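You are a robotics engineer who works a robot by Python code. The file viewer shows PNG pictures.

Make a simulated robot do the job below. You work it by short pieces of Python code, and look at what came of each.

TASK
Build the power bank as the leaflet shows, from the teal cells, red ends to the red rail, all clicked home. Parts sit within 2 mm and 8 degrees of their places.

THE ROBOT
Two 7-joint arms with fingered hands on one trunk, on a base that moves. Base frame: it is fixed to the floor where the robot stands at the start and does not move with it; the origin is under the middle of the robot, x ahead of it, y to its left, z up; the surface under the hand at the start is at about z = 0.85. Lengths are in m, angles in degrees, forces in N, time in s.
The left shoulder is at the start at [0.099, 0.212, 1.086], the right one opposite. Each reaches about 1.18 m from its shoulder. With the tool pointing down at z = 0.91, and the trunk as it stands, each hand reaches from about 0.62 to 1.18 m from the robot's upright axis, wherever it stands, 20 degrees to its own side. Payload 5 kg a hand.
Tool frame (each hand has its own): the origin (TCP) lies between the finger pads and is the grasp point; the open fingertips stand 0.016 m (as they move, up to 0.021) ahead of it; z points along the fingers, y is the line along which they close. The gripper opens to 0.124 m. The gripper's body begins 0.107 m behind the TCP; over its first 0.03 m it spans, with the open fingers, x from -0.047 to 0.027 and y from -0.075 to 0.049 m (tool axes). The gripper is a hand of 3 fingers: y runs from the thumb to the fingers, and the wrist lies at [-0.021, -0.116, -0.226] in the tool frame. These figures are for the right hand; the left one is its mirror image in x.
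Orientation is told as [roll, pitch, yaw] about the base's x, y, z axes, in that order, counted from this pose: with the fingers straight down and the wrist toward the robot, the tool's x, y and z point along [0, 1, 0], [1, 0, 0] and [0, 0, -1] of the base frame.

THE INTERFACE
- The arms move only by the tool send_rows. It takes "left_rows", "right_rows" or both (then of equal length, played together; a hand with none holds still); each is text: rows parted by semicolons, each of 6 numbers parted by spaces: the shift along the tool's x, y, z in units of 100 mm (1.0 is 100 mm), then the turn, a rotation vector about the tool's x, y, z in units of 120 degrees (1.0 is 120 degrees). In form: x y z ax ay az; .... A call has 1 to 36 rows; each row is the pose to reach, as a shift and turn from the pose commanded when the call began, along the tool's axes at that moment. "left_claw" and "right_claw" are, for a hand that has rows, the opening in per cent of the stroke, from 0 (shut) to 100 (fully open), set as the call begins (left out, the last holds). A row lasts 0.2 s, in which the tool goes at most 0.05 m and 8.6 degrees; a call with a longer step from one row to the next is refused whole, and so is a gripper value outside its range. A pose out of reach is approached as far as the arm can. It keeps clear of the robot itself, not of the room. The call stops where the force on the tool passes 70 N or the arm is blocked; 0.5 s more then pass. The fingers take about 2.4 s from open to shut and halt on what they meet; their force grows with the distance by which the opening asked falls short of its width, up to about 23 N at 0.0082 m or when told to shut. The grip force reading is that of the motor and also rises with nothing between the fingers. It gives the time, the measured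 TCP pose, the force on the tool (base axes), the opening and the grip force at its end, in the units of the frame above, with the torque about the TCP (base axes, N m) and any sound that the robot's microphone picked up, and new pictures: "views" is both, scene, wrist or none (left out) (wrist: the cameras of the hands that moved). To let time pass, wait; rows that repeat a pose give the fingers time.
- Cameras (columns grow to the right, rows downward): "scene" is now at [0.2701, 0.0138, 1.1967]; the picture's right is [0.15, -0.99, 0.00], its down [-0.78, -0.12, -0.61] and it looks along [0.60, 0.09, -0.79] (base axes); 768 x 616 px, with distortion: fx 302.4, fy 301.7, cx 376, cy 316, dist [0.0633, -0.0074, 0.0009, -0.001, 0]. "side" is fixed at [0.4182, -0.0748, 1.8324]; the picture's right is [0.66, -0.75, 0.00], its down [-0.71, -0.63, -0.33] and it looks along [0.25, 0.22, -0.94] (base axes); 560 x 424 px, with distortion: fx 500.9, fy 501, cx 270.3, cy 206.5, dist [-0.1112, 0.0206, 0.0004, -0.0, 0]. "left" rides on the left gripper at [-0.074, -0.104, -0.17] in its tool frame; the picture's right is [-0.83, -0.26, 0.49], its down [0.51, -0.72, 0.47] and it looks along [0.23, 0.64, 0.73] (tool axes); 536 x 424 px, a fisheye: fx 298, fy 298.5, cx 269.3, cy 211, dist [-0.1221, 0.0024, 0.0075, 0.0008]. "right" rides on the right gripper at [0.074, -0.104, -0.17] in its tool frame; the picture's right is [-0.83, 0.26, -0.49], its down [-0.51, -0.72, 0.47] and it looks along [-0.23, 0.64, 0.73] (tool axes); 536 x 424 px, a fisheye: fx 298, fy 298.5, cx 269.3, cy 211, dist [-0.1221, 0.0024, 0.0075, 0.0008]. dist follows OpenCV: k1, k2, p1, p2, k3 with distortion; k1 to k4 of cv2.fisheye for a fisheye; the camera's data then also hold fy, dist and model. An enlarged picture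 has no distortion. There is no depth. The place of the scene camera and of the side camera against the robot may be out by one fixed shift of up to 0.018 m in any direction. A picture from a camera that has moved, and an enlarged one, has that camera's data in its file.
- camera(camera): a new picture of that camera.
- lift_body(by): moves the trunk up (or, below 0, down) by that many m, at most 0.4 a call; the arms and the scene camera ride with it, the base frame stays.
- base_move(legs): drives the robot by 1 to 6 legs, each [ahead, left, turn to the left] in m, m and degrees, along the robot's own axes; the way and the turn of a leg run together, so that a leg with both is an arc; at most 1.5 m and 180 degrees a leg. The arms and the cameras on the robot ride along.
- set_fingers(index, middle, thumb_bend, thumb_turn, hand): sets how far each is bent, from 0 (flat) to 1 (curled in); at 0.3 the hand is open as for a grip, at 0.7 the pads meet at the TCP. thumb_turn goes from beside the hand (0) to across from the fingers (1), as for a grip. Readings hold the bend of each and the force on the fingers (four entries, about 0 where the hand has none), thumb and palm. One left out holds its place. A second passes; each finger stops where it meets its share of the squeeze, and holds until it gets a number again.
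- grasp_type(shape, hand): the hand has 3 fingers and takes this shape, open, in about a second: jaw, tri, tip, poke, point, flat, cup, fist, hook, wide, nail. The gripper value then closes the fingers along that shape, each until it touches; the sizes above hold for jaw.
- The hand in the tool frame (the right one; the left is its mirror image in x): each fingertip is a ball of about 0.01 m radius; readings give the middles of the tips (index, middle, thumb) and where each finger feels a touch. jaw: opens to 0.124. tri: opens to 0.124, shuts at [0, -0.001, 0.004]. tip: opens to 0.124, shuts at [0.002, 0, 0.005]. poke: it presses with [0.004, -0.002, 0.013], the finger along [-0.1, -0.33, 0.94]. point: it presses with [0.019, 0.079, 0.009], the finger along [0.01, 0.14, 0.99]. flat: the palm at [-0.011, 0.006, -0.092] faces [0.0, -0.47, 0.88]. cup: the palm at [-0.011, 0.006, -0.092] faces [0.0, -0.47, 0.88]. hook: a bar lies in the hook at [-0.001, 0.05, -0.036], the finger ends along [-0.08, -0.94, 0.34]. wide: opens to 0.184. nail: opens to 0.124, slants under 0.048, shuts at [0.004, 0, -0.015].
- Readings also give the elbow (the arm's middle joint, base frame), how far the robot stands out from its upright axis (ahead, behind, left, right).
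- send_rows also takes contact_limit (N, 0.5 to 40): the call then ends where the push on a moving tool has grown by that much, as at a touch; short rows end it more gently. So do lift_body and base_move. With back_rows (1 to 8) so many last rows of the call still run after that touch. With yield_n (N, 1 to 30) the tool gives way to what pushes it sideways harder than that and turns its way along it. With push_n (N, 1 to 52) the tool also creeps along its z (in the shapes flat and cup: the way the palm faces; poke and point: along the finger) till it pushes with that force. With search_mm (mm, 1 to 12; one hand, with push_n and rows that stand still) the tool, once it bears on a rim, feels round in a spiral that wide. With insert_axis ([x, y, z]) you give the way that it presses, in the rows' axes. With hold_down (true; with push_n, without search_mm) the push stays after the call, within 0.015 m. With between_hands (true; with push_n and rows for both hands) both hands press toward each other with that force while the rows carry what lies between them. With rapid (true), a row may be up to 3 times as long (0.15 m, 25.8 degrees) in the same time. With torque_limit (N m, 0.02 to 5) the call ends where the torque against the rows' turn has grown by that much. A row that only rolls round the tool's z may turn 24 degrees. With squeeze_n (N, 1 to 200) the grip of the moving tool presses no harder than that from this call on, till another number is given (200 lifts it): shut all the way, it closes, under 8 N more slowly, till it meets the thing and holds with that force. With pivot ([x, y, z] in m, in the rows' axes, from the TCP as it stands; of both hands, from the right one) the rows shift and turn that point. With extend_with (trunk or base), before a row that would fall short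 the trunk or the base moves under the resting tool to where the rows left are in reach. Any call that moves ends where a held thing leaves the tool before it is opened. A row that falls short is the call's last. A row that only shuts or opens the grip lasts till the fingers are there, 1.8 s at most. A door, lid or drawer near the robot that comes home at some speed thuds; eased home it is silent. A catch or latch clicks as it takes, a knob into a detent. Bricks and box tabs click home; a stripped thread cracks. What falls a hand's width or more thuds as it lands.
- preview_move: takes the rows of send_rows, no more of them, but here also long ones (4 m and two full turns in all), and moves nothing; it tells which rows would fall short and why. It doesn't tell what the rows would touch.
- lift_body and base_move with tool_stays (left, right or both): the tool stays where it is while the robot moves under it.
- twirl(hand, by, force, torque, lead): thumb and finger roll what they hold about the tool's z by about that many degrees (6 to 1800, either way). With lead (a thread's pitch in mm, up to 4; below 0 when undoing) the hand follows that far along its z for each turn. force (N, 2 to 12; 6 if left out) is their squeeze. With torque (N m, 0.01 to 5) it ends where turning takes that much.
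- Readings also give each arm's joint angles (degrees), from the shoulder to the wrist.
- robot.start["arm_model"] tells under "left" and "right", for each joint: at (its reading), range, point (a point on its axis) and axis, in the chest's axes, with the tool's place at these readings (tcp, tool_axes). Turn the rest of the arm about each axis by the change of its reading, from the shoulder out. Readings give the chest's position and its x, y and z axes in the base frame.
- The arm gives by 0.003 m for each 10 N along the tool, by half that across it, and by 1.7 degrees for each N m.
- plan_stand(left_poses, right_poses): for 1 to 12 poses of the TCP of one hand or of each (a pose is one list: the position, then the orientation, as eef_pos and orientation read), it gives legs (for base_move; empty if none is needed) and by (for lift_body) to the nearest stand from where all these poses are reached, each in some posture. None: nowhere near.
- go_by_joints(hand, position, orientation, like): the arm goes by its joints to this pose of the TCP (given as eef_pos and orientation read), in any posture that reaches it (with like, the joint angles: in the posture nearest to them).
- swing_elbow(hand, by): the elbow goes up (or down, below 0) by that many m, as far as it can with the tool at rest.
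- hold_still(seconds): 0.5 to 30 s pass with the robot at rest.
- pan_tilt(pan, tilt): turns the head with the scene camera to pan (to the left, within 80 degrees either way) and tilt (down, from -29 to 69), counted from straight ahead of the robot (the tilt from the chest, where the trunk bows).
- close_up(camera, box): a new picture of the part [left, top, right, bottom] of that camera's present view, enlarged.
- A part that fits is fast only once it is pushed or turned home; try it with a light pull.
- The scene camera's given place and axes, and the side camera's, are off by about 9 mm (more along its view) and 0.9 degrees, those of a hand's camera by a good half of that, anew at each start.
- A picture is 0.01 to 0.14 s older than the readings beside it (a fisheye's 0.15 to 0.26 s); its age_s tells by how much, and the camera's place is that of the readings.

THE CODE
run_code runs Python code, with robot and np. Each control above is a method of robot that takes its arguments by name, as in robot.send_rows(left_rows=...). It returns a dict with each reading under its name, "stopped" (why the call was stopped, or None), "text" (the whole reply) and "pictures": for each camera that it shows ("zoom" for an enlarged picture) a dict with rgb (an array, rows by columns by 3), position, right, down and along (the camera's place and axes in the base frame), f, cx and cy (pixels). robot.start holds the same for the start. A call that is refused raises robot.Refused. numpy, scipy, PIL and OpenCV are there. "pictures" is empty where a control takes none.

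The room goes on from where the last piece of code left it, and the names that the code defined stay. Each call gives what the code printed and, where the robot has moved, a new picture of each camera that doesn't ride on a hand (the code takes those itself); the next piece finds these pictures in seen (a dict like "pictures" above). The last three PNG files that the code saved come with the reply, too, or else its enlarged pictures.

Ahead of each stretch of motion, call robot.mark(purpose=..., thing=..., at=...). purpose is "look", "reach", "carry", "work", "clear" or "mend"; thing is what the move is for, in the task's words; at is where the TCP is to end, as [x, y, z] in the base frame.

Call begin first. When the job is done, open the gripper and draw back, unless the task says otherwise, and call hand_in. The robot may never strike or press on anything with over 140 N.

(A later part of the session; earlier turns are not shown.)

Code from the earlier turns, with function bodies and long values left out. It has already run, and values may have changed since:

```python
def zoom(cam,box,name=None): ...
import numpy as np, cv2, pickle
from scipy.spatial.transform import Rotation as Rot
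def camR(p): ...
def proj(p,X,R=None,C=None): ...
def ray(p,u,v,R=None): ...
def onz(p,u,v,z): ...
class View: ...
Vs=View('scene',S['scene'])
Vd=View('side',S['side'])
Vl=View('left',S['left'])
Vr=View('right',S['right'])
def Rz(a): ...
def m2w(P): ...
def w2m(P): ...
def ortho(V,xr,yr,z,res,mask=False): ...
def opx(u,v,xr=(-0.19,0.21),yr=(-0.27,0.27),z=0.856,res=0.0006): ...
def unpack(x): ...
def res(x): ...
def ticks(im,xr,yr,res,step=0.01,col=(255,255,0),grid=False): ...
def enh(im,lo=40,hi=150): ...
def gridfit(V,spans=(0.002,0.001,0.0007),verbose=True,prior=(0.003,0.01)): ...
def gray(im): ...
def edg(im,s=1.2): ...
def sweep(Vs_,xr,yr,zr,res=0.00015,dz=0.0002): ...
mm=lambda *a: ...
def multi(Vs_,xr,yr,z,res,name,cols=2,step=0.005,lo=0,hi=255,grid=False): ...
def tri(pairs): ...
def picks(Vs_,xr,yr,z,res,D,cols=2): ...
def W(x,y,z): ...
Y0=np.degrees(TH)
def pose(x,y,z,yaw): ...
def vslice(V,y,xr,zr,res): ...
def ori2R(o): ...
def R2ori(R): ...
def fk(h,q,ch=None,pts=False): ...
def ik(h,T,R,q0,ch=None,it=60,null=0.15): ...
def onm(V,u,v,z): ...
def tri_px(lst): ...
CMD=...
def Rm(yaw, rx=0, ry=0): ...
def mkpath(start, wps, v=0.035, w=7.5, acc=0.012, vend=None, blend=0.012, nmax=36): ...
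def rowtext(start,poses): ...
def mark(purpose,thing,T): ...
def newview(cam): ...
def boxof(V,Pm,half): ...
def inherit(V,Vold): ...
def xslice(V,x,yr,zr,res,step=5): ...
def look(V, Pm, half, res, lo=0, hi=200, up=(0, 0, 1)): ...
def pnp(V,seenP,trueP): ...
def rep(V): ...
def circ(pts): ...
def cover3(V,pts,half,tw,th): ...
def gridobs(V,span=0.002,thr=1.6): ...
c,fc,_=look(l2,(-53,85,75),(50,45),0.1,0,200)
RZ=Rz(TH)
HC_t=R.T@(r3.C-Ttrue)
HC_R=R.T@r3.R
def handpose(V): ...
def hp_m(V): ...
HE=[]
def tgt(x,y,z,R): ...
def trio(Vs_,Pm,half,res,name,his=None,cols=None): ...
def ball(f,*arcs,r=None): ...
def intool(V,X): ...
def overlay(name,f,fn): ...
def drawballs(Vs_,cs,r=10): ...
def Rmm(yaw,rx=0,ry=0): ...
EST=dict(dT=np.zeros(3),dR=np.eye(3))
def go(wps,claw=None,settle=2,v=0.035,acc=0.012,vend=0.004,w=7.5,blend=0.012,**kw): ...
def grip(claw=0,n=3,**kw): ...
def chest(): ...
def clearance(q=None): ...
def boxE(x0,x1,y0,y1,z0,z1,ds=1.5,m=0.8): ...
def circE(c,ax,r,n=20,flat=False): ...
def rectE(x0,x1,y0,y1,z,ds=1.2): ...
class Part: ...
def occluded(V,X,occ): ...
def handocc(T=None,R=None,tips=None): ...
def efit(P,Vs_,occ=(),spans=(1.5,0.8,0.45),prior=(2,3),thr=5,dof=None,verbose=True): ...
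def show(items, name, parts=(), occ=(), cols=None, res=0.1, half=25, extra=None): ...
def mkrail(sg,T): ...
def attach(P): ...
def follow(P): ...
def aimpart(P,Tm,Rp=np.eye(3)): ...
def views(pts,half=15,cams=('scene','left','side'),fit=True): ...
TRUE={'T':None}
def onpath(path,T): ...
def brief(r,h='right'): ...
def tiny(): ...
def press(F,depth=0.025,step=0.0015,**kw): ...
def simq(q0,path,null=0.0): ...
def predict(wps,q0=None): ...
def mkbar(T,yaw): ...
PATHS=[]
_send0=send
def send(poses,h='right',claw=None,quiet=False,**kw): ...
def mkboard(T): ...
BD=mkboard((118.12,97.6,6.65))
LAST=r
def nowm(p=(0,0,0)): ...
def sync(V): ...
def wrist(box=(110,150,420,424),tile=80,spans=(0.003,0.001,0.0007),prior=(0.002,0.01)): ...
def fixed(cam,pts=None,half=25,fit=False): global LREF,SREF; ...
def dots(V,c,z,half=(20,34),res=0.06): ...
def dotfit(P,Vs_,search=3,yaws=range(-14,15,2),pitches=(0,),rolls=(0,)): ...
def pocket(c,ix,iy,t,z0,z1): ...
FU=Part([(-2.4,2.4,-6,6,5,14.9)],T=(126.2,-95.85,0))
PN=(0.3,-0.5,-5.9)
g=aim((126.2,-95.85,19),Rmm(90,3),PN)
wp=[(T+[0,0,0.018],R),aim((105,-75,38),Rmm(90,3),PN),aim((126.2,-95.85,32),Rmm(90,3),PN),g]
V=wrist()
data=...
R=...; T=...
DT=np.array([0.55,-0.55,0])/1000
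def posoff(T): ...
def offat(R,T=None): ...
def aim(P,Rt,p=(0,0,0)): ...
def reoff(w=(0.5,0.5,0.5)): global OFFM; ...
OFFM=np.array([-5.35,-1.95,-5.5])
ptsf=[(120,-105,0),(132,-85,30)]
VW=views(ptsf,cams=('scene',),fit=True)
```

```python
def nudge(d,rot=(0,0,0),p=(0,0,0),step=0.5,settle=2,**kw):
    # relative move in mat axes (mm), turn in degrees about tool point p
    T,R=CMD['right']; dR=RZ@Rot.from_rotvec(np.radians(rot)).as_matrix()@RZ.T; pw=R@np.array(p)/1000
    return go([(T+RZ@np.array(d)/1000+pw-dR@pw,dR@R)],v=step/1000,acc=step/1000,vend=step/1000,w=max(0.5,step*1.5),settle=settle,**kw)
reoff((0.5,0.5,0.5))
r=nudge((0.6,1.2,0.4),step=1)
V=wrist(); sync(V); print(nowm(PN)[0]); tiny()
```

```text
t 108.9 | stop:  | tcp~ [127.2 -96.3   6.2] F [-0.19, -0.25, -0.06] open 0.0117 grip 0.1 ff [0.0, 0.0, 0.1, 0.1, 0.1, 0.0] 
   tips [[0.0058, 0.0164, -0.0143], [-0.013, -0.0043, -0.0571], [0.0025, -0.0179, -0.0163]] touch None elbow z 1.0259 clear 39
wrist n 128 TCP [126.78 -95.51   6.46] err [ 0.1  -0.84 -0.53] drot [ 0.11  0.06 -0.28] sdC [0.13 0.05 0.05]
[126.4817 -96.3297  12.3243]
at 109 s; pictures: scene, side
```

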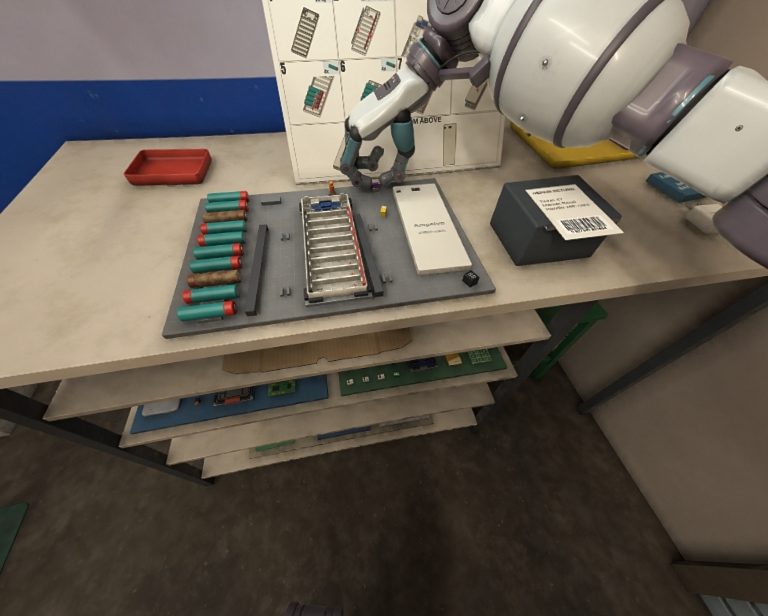

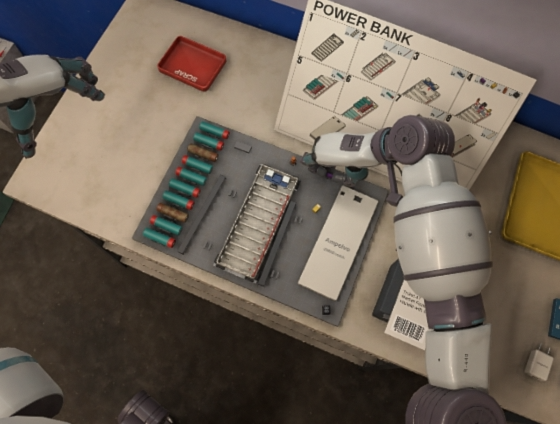

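```python
r=grip(0,3,squeeze_n=6)
VW=views(ptsf,cams=('scene','left'),fit=True); print(nowm(PN)[0]); occ=handocc()
for t in LAST['right_touch']:
    if t: print(nowm(np.array(t)*1000)[0])
FU=Part([(-2.35,2.35,-5.9,5.9,6,14.8),(-1.9,1.9,-5.2,5.2,0,6)],T=(126.2,-95.85,0))
efit(FU,[Vs,Vd,Vl,Vr],[(120,133,-104,-88,0,3.5)])
efit(FU,VW,occ+[(120,133,-104,-88,0,3.5)])
show([(V,(126,-96,12)) for V in VW],'a.png',[FU],[],half=(17,14),res=0.07)
```

```text
t 110.4 | stop:  | tcp~ [127.3 -96.2   6.7] F [0.01, 0.29, 0.59] open 0.0039 grip 6.0 ff [6.0, 0.1, 0.0, 0.1, 5.9, 0.1] 
   tips [[0.0062, 0.0118, -0.0138], [-0.0124, -0.0044, -0.0665], [0.0037, -0.0145, -0.0164]] touch [[0.001, 0.0049, -0.0059], None, [-0.0006, -0.0068, -0.0061]] elbow z 1.0269 clear 40
wrist n 133 TCP [126.66 -95.65   6.95] err [-0.02 -0.98 -0.04] drot [ 0.1   0.03 -0.3 ] sdC [0.15 0.05 0.06]
[126.3599 -96.4677  12.8182]
[125.6879 -91.072   13.1104]
[ 127.2273 -102.7738   12.6771]
T [126.72 -95.73  -0.08] rpy [-0.27 -2.01  1.42] n {'scene': 50, 'side': 39, 'left': 47, 'right': 46} med 0.14 sd [0.05 0.03 0.08 0.43 0.45 0.48]
T [126.2  -96.19   0.48] rpy [-3.49 -4.51 -5.84] n {'right': 5, 'scene': 26, 'left': 0} med 0.06 sd [0.2  0.07 0.13 0.76 0.87 1.5 ]
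at 110 s; pictures: scene, side, a.png
```

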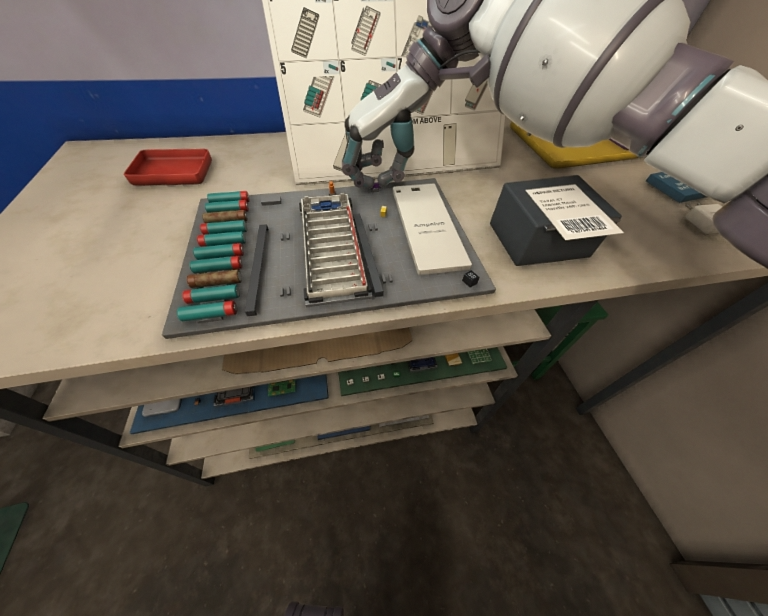

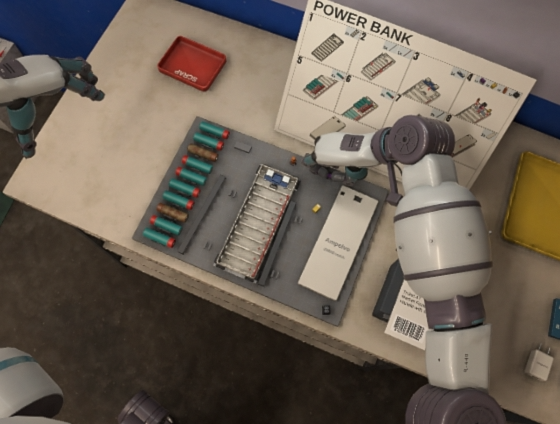

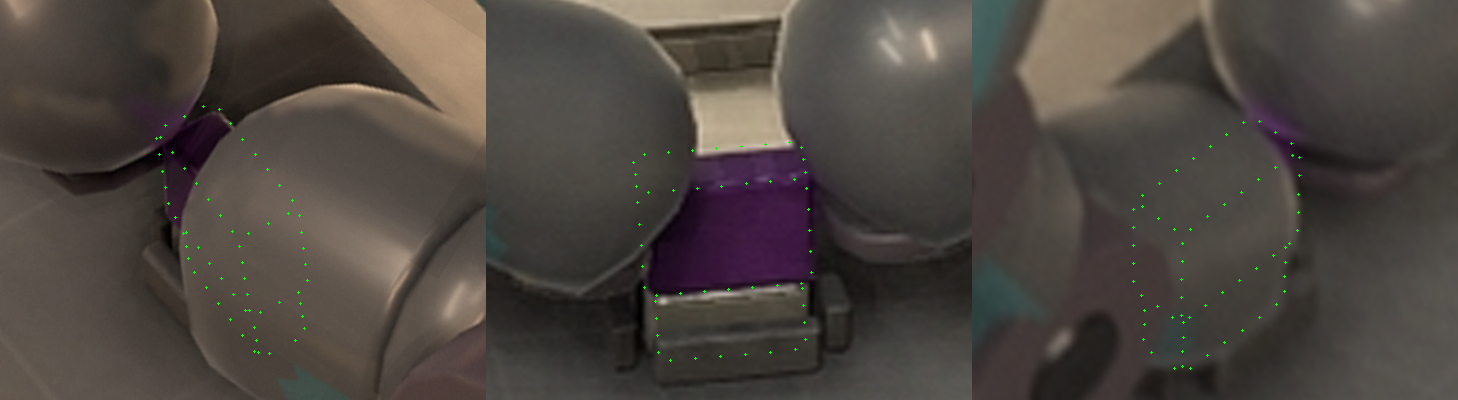

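```python
FU.T=np.array([126.3,-96.3,0.3]); FU.R=np.eye(3); attach(FU); reoff((0.3,0.3,0.5))
wp=[aimpart(FU,(126.3,-96.3,29)),aimpart(FU,(57.85,0.15,29)),aimpart(FU,(57.85,0.15,18))]
mark('carry','purple fuse',aimpart(FU,(57.85,0.15,8))[0])
r=go(wp,v=0.018,acc=0.005,vend=0.002,blend=0.006)
ptsf=[(50,-12,10),(66,12,40)]
VW=views(ptsf,cams=('scene','left','side'),fit=True); follow(FU); print(FU.pose()); occ=handocc()
show([(V,(58,0,22)) for V in VW],'a.png',[FU],[],half=(15,15),res=0.065)
```

```text
t 114.0 | stop:  | tcp~ [59.3  1.6 25.1] F [0.04, 0.09, 0.27] open 0.0035 grip 5.8 ff [5.4, 0.0, 0.0, 0.1, 5.5, 0.0] 
   tips [[0.0062, 0.0118, -0.0138], [-0.0128, -0.003, -0.0701], [0.0037, -0.0145, -0.0164]] touch [[-0.0004, 0.0051, -0.0058], None, [-0.0009, -0.0068, -0.0062]] elbow z 1.0284 clear 51
wrist n 174 TCP [59.15  2.06 25.27] err [0.93 1.26 0.62] drot [ 0.34 -0.16 -0.03] sdC [0.09 0.09 0.08]
scene moved [-0.91  0.07  3.55] [-0.004  0.002 -0.003] n 422
T [58.8   1.45 18.61] rpy [ 0.34 -0.16 -0.03]
at 114 s; pictures: scene, side, a.png
```

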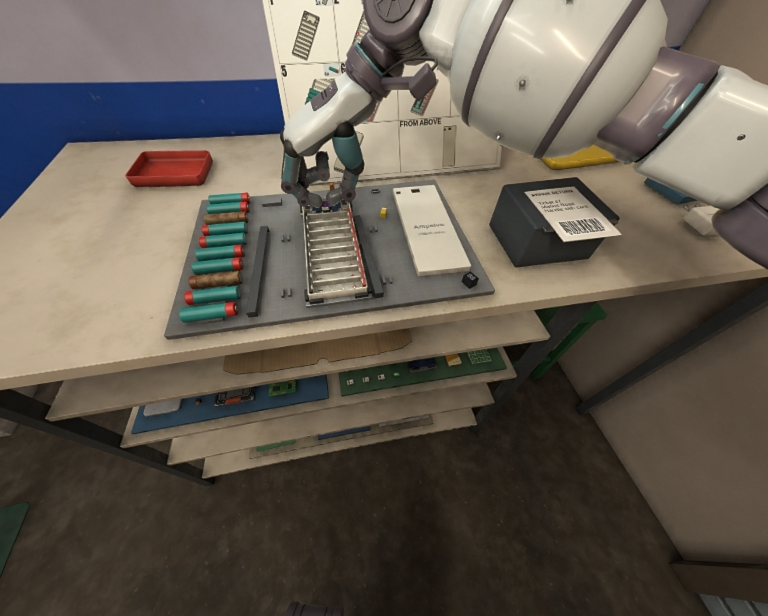

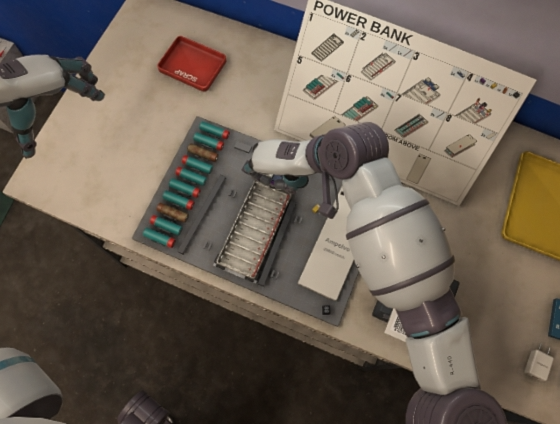

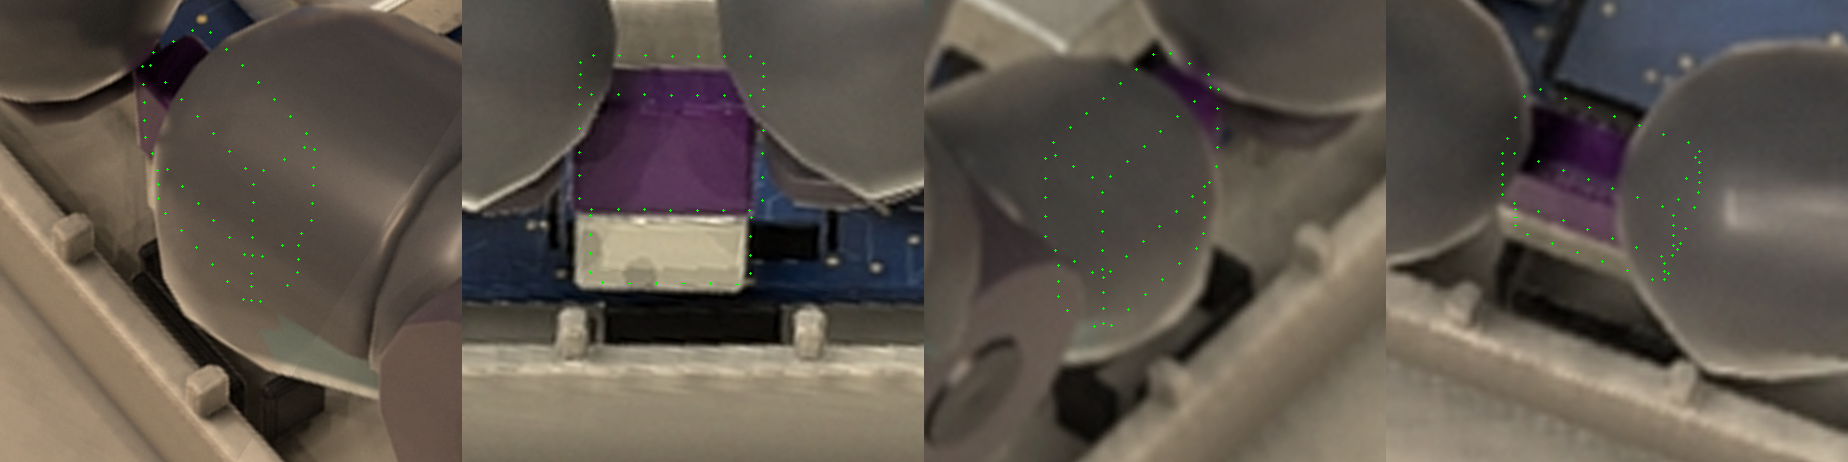

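```python
def nailocc():
    T,R=nowm(); op=LAST['right_opening']*1000; occ=[]
    ti=np.array([5.3,10.2+op/2,-14.5]); tt=np.array([3.0,-9.7-op/2,-16.1])
    t=np.array(LAST['right_fingertips'])*1000; ti=(ti+t[0])/2; tt=(tt+t[2])/2
    for s in np.linspace(0,1,5):
        occ.append((T+R@(ti+s*np.array([-2.5,20,-3.6])),9.9+s*2)); occ.append((T+R@(tt+s*np.array([-5,-26,-8])),11.4+s*3))
        occ.append((T+R@(ti+np.array([-2.5,20,-3.6])+s*np.array([0,22,-19])),13)); occ.append((T+R@(tt+np.array([-5,-26,-8])+s*np.array([-3,0,-45])),15))
    return occ
T_,R_=FU.T.copy(),FU.R.copy()
FU=Part([(-2.45,2.45,-5.95,5.95,6,14.9),(-2.0,2.0,-5.6,5.6,0,6)],T=(126.2,-95.85,0))
efit(FU,[Vs,Vd,Vl,Vr],[(120,133,-104,-88,0,3.5)],dof=[1,1,1,0,0,0])
FU.T,FU.R=T_+[-0.6,0.6,-0.2],R_; occ=nailocc()
efit(FU,VW,occ,prior=(2,5))
show([(V,(58,1,24)) for V in VW],'a.png',[FU],occ,half=(11,11),res=0.05)
```

```text
T [126.13 -95.7   -0.22] rpy [0. 0. 0.] n {'scene': 50, 'side': 39, 'left': 43, 'right': 48} med 0.15 sd [0.05 0.03 0.05 3.   3.   3.  ]
T [58.24  2.17 18.27] rpy [0.97 4.   0.05] n {'right': 2, 'scene': 30, 'left': 0, 'side': 13} med 0.05 sd [0.06 0.05 0.07 0.85 0.39 1.3 ]
at 114 s; pictures: a.png
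```

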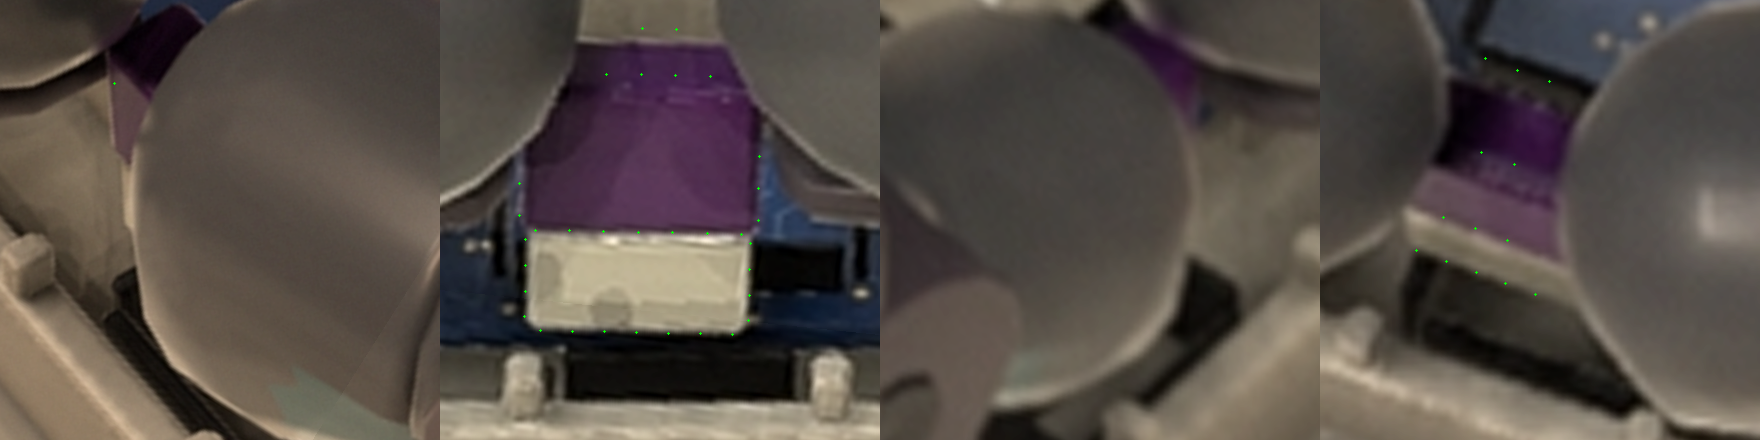

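```python
def picker(items,half,res,cols=None):
    L=[look(V,Pm,half,res) for V,Pm in items]; H,Wd=L[0][0].shape[:2]; cols=cols or len(items)
    def rays(pts):
        ks=[int(u//Wd)+cols*int(v//H) for u,v in pts]; return [(items[k][0],L[k][1](u%Wd,v%H)) for k,(u,v) in zip(ks,pts)]
    def f(*pts): X,e=tri(rays(pts)); return X.round(2),round(e,2)
    def line(axis,*pts):
        # a line along a mat axis seen in several views: its two other coordinates
        o=[i for i in range(3) if i!=axis]; A_=[];b=[]
        for V,P_ in rays(pts):
            C=w2m(V.C)*1000; d=(P_-C)[o]; n=np.array([-d[1],d[0]])/np.linalg.norm(d); A_.append(n); b.append(n@C[o])
        return np.linalg.lstsq(np.array(A_),np.array(b),rcond=None)[0].round(2)
    def on(ax,val,pt):
        V,P_=rays([pt])[0]; C=w2m(V.C)*1000; d=P_-C; return (C+d*(val-C[ax])/d[ax]).round(2)
    f.line=line; f.on=on; return f
f=picker([(V,(58,1,24)) for V in VW],(11,11),0.05)
for n,a,b in [('top back',(645,42),(1515,91)),('top front',(645,95),(1500,178)),('neck',(640,232),(1490,237)),('foot',(640,330),(1480,268))]: print(n,f.line(1,a,b))
print(f.on(0,55.7,(527,290)),f.on(0,55.7,(750,290)),f.on(0,55.5,(527,200)),f.on(0,55.5,(757,200)))
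print(f.on(1,7.9,(108,55)),f.on(1,7.9,(118,160)),f.on(1,7.6,(127,225)))
```

```text
top back [60.71 32.79]
top front [56.21 32.52]
neck [56.04 24.55]
foot [56.6  18.33]
[55.7   7.63 21.29] [55.7  -3.51 21.35] [55.5   7.59 26.77] [55.5  -3.84 26.83]
[56.17  7.9  31.39] [56.57  7.9  22.89] [56.81  7.6  17.66]
at 114 s; pictures: none, as the robot has not moved
```

```python
FU.T=np.array([58.55,2.0,18.15]); FU.R=np.eye(3); attach(FU); reoff((0.45,0.45,0.7))
r=go([aimpart(FU,(57.85,0.15,17.5)),aimpart(FU,(57.85,0.15,14.8))],v=0.0012,acc=0.001,vend=0.001,blend=0)
V=wrist(); sync(V); follow(FU); print(FU.pose()); tiny()
```

```text
t 115.5 | stop:  | tcp~ [60.6  1.3 23.4] F [-0.12, -0.32, 0.37] open 0.0035 grip 5.8 ff [5.5, 0.1, 0.0, 0.0, 5.5, 0.0] 
   tips [[0.0062, 0.0118, -0.0138], [-0.0128, -0.003, -0.0701], [0.0037, -0.0145, -0.0164]] touch [[-0.0001, 0.0048, -0.0055], None, [-0.0014, -0.0065, -0.0061]] elbow z 1.0252 clear 48
wrist n 172 TCP [59.01  0.63 22.19] err [0.57 0.42 0.27] drot [ 0.  0. -0.] sdC [0.08 0.09 0.08]
T [58.42  0.57 15.07] rpy [ 0.  0. -0.]
at 116 s; pictures: scene, side
```

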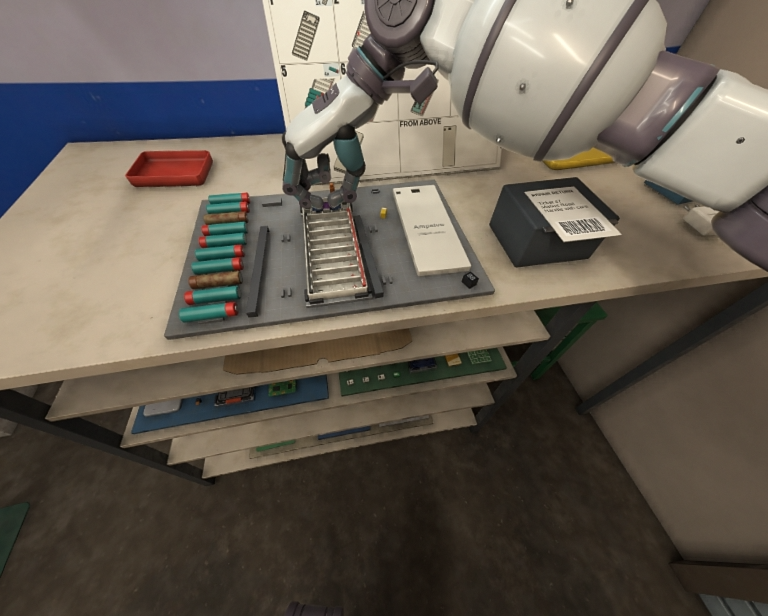

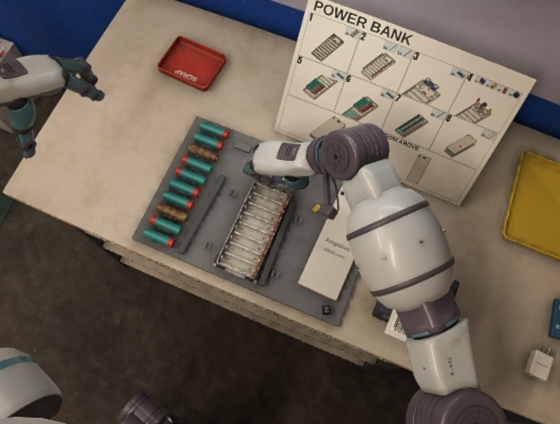

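```python
T,R=CMD['right']; T1=T+RZ@np.array([-0.0004,-0.0003,-0.0006])
r=go([(T1,R),(T1+[0,0,-0.0075],R)],v=0.001,acc=0.001,vend=0.001,blend=0,contact_limit=2.5)
VW=views(ptsf,cams=('scene','side'),fit=True); follow(FU); print(FU.pose())
show([(V,(58,0,19)) for V in VW],'a.png',[FU],nailocc(),half=(14,12),res=0.06)
```

```text
t 117.8 | stop: stopped in row 9 (right hand): the force on the tool changed by as much as was asked; the commanded pose now lies on the row's line, as far along as t | tcp~ [57.5 -0.7 16.5] F [0.6, 0.2, 0.2] open 0.0035 grip 5.8 ff [6.2, 0.0, 0.1, 0.1, 5.7, 0.1] 
   tips [[0.0062, 0.0118, -0.0138], [-0.0128, -0.003, -0.0701], [0.0037, -0.0145, -0.0164]] touch [[0.0007, 0.0048, -0.0057], None, [-0.0002, -0.007, -0.0068]] elbow z 1.0208 clear 42
wrist n 148 TCP [58.28  0.21 16.  ] err [ 0.23  0.31 -0.47] drot [-0.01  0.07 -0.  ] sdC [0.07 0.08 0.07]
T [57.67  0.15  8.88] rpy [-0.01  0.07 -0.  ]
at 118 s; pictures: scene, side, a.png
```

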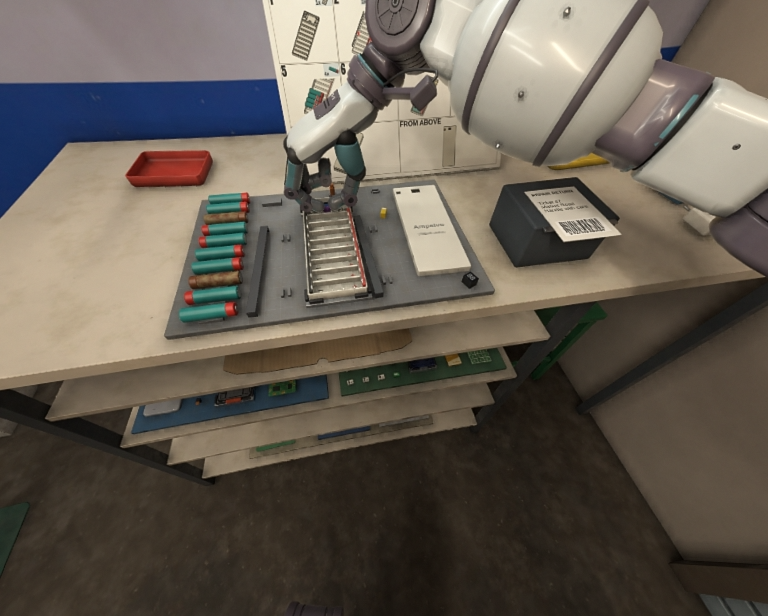

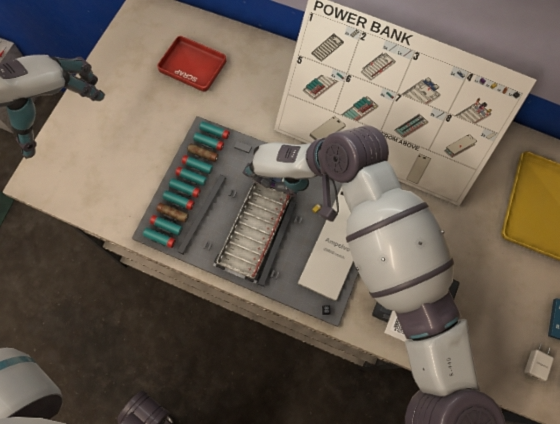

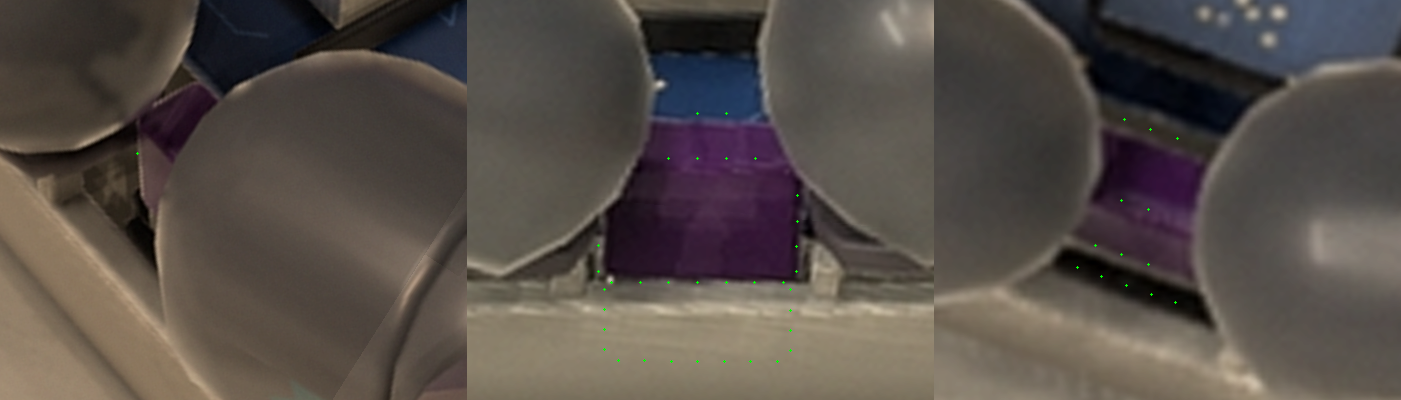

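```python
mark('work','purple fuse',CMD['right'][0]+[0,0,-0.001])
r=press(10,depth=0.012,step=0.001)
V=wrist(); sync(V); follow(FU); print(FU.pose()); tiny()
```

```text
t 120.0 | stop: stopped in row 8 (right hand): the force on the tool changed by as much as was asked; the commanded pose now lies on the row's line, as far along as t | tcp~ [57.7 -0.3 16.4] F [-0.1, 0.5, 2.2] open 0.0038 grip 6.1 ff [7.4, 0.0, 0.0, 0.1, 7.1, 0.1] 
   tips [[0.0062, 0.0118, -0.0138], [-0.0128, -0.003, -0.0701], [0.0037, -0.0145, -0.0164]] touch [[0.0025, 0.0048, -0.0068], None, [0.0004, -0.0073, -0.0058]] elbow z 1.0219 clear 41
wrist n 144 TCP [58.56  0.69 15.89] err [ 0.51  0.79 -0.12] drot [-0.01  0.11 -0.01] sdC [0.07 0.08 0.07]
T [57.95  0.63  8.77] rpy [-0.01  0.11 -0.01]
at 120 s; pictures: scene, side
```

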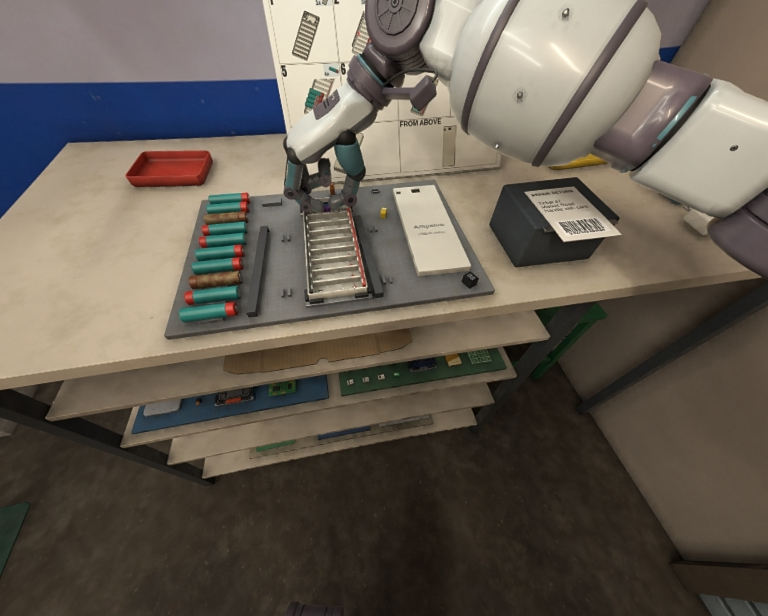

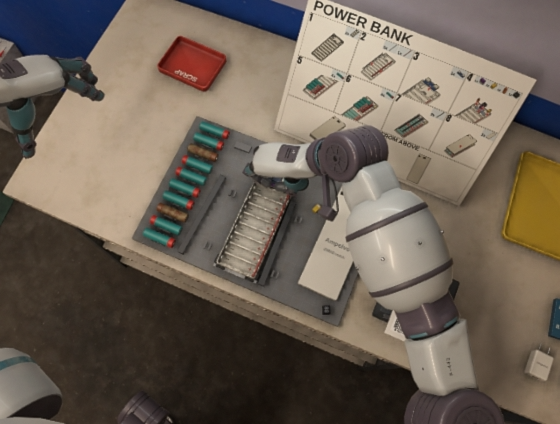

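```python
import inspect
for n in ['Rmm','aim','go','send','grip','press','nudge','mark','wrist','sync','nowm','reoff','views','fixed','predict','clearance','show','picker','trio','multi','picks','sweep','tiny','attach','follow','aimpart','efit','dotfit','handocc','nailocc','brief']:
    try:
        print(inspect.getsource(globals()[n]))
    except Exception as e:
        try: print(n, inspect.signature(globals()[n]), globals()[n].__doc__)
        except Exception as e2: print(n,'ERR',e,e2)
print(CMD['right'], OFFM)
```

```text
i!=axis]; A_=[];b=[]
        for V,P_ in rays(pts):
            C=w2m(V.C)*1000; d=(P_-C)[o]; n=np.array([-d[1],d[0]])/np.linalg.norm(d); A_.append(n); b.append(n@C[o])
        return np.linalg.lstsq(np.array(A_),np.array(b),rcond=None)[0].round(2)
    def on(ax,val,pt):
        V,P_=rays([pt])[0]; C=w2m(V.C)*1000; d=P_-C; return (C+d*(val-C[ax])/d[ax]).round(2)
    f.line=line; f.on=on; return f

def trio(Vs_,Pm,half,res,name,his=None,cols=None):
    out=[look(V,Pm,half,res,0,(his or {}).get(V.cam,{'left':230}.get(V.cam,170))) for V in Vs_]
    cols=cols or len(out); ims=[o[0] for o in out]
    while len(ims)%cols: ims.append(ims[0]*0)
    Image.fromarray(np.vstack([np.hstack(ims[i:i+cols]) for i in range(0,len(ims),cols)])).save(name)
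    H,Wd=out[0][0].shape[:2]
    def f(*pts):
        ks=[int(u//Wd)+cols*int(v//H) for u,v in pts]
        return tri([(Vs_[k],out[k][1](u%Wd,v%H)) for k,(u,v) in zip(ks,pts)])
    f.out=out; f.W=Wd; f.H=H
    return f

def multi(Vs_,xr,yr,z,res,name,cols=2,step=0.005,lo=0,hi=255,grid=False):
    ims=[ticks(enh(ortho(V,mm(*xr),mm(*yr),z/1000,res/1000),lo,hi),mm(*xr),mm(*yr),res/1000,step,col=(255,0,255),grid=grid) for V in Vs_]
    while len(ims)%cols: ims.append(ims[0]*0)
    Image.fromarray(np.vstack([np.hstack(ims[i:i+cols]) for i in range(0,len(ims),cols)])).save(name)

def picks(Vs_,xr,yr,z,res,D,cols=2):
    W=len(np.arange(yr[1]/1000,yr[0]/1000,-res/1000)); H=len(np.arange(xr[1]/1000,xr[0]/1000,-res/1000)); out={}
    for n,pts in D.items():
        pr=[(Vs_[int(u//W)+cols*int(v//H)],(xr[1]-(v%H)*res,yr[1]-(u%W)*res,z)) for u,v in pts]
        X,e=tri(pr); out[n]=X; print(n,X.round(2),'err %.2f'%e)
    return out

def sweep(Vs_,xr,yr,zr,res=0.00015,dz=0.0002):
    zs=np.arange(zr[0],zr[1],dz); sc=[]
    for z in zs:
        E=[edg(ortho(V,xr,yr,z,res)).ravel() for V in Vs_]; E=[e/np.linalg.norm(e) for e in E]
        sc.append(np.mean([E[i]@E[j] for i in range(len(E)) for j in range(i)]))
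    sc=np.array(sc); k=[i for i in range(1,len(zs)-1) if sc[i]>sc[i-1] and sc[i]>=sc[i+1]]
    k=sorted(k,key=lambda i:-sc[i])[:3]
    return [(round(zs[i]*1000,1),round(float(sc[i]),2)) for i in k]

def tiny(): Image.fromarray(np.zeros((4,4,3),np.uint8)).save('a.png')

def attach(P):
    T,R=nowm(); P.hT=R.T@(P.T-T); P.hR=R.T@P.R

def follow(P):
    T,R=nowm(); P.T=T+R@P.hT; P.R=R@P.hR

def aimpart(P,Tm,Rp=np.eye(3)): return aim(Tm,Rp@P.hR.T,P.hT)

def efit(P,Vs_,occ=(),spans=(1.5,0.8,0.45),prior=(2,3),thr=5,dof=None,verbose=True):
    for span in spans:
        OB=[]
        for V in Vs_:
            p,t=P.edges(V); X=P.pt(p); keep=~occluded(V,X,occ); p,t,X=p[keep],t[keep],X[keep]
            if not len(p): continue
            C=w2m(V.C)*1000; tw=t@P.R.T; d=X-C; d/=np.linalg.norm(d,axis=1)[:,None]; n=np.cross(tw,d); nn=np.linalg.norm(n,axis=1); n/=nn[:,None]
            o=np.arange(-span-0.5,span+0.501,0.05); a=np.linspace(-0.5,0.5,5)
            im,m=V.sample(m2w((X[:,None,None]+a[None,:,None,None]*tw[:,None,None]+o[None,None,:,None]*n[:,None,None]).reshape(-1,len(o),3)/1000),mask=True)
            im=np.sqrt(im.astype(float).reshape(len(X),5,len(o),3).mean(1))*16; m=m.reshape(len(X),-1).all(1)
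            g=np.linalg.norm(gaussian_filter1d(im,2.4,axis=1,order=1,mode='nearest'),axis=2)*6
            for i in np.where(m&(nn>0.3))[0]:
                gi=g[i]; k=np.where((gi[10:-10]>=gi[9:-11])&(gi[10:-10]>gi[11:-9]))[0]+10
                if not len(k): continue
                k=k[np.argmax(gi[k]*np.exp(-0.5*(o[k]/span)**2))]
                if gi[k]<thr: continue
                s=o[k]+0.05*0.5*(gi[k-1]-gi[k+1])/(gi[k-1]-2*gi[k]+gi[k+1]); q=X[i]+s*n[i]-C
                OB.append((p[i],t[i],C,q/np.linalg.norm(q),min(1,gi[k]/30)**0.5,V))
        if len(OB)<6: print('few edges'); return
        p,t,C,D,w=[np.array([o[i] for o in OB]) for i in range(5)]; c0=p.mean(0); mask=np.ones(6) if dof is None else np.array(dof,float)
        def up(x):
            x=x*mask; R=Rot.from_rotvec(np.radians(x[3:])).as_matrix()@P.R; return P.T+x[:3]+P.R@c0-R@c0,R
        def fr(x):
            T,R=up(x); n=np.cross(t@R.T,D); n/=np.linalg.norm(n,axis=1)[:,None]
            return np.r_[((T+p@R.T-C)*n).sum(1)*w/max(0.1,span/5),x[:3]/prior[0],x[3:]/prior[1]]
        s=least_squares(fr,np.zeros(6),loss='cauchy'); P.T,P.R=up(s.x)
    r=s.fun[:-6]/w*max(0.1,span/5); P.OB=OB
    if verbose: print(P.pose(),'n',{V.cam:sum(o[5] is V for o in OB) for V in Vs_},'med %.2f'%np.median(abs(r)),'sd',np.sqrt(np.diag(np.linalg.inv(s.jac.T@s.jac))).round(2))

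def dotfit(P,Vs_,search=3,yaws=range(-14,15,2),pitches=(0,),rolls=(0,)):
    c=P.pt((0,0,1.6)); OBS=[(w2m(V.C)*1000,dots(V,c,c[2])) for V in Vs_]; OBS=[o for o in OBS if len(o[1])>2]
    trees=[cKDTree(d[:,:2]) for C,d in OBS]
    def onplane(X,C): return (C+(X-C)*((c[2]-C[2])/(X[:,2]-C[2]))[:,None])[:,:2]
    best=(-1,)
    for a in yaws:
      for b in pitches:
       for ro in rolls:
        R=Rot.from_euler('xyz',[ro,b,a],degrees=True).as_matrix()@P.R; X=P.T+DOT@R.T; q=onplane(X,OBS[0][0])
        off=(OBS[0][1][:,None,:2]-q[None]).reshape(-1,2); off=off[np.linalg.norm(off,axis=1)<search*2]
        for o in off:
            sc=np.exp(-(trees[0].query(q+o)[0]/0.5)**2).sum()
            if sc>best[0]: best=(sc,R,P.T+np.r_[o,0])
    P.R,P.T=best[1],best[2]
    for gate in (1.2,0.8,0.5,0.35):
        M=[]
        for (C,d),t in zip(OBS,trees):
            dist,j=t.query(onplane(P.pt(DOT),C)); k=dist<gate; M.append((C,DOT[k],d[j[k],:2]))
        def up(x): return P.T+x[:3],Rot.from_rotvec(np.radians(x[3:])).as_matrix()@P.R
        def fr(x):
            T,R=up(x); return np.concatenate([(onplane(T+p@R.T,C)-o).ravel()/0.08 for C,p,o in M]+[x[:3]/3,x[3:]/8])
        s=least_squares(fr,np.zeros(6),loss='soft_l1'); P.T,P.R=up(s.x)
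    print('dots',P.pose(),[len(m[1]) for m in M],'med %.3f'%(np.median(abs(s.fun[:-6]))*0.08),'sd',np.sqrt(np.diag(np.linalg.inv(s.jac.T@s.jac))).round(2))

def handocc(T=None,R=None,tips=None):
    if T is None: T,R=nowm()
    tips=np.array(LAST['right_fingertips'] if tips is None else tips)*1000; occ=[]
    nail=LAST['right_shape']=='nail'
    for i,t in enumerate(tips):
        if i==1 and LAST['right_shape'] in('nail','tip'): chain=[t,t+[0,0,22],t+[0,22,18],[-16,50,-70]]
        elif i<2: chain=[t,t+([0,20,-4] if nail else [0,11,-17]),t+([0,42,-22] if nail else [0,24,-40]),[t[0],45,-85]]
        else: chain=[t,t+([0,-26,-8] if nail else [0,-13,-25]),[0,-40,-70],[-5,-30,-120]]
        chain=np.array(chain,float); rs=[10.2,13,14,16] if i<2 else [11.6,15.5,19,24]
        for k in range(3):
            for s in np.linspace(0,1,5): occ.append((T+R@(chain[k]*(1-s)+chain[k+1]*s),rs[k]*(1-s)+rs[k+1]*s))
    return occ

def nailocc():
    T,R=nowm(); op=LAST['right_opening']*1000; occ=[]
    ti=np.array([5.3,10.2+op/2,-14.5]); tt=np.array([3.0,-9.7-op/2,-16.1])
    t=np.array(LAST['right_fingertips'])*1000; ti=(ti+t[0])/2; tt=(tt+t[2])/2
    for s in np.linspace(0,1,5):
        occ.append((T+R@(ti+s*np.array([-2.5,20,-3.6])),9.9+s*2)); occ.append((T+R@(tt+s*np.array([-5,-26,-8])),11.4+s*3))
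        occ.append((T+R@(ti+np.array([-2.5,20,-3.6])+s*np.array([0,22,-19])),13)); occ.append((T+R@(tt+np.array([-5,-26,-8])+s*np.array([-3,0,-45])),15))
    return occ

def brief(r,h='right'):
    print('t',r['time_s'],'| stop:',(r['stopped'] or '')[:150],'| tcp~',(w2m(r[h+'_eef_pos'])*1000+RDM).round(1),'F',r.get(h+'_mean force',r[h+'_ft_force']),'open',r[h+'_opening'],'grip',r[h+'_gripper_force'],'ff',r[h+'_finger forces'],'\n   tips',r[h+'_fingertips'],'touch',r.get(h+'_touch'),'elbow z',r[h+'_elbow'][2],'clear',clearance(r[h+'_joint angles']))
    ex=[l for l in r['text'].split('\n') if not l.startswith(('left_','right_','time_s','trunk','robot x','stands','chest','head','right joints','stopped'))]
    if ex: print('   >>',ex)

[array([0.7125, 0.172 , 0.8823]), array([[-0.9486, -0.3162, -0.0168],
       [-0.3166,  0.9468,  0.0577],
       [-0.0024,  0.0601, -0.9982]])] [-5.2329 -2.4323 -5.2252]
at 120 s; pictures: none, as the robot has not moved
```

```python
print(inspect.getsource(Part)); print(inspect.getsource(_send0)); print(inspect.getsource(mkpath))
c=(57.85,0.15,18)
VS=views([c],half=25)
print(nowm(), nowm(PN)[0], FU.pose())
show([(V,c) for V in VS],'a.png',cols=2,res=0.1,half=30)
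print(LAST['right_opening'],LAST['right_fingertips'])
```

```text
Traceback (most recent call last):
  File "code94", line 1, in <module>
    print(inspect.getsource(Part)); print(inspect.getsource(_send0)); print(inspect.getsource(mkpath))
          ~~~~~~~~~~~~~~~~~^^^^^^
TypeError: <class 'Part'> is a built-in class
at 120 s; pictures: none, as the robot has not moved
```

```python
c=(57.85,0.15,18)
VS=views([c],half=25)
print(nowm(), nowm(PN)[0], FU.pose())
show([(V,c) for V in VS],'a.png',cols=2,res=0.1,half=30)
print(LAST['right_opening'],LAST['right_fingertips'])
```

```text
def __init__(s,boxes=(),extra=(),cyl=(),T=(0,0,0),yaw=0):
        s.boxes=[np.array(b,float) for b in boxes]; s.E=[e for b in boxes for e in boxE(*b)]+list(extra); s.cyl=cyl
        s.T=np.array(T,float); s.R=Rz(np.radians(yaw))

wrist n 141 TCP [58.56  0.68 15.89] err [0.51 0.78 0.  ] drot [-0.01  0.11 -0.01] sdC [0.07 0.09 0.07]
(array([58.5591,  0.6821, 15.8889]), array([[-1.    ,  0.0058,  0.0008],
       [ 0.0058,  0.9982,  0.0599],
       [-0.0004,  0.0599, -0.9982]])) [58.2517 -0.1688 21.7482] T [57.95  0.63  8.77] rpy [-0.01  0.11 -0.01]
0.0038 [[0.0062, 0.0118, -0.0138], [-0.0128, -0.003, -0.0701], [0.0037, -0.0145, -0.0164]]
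at 120 s; pictures: a.png
```

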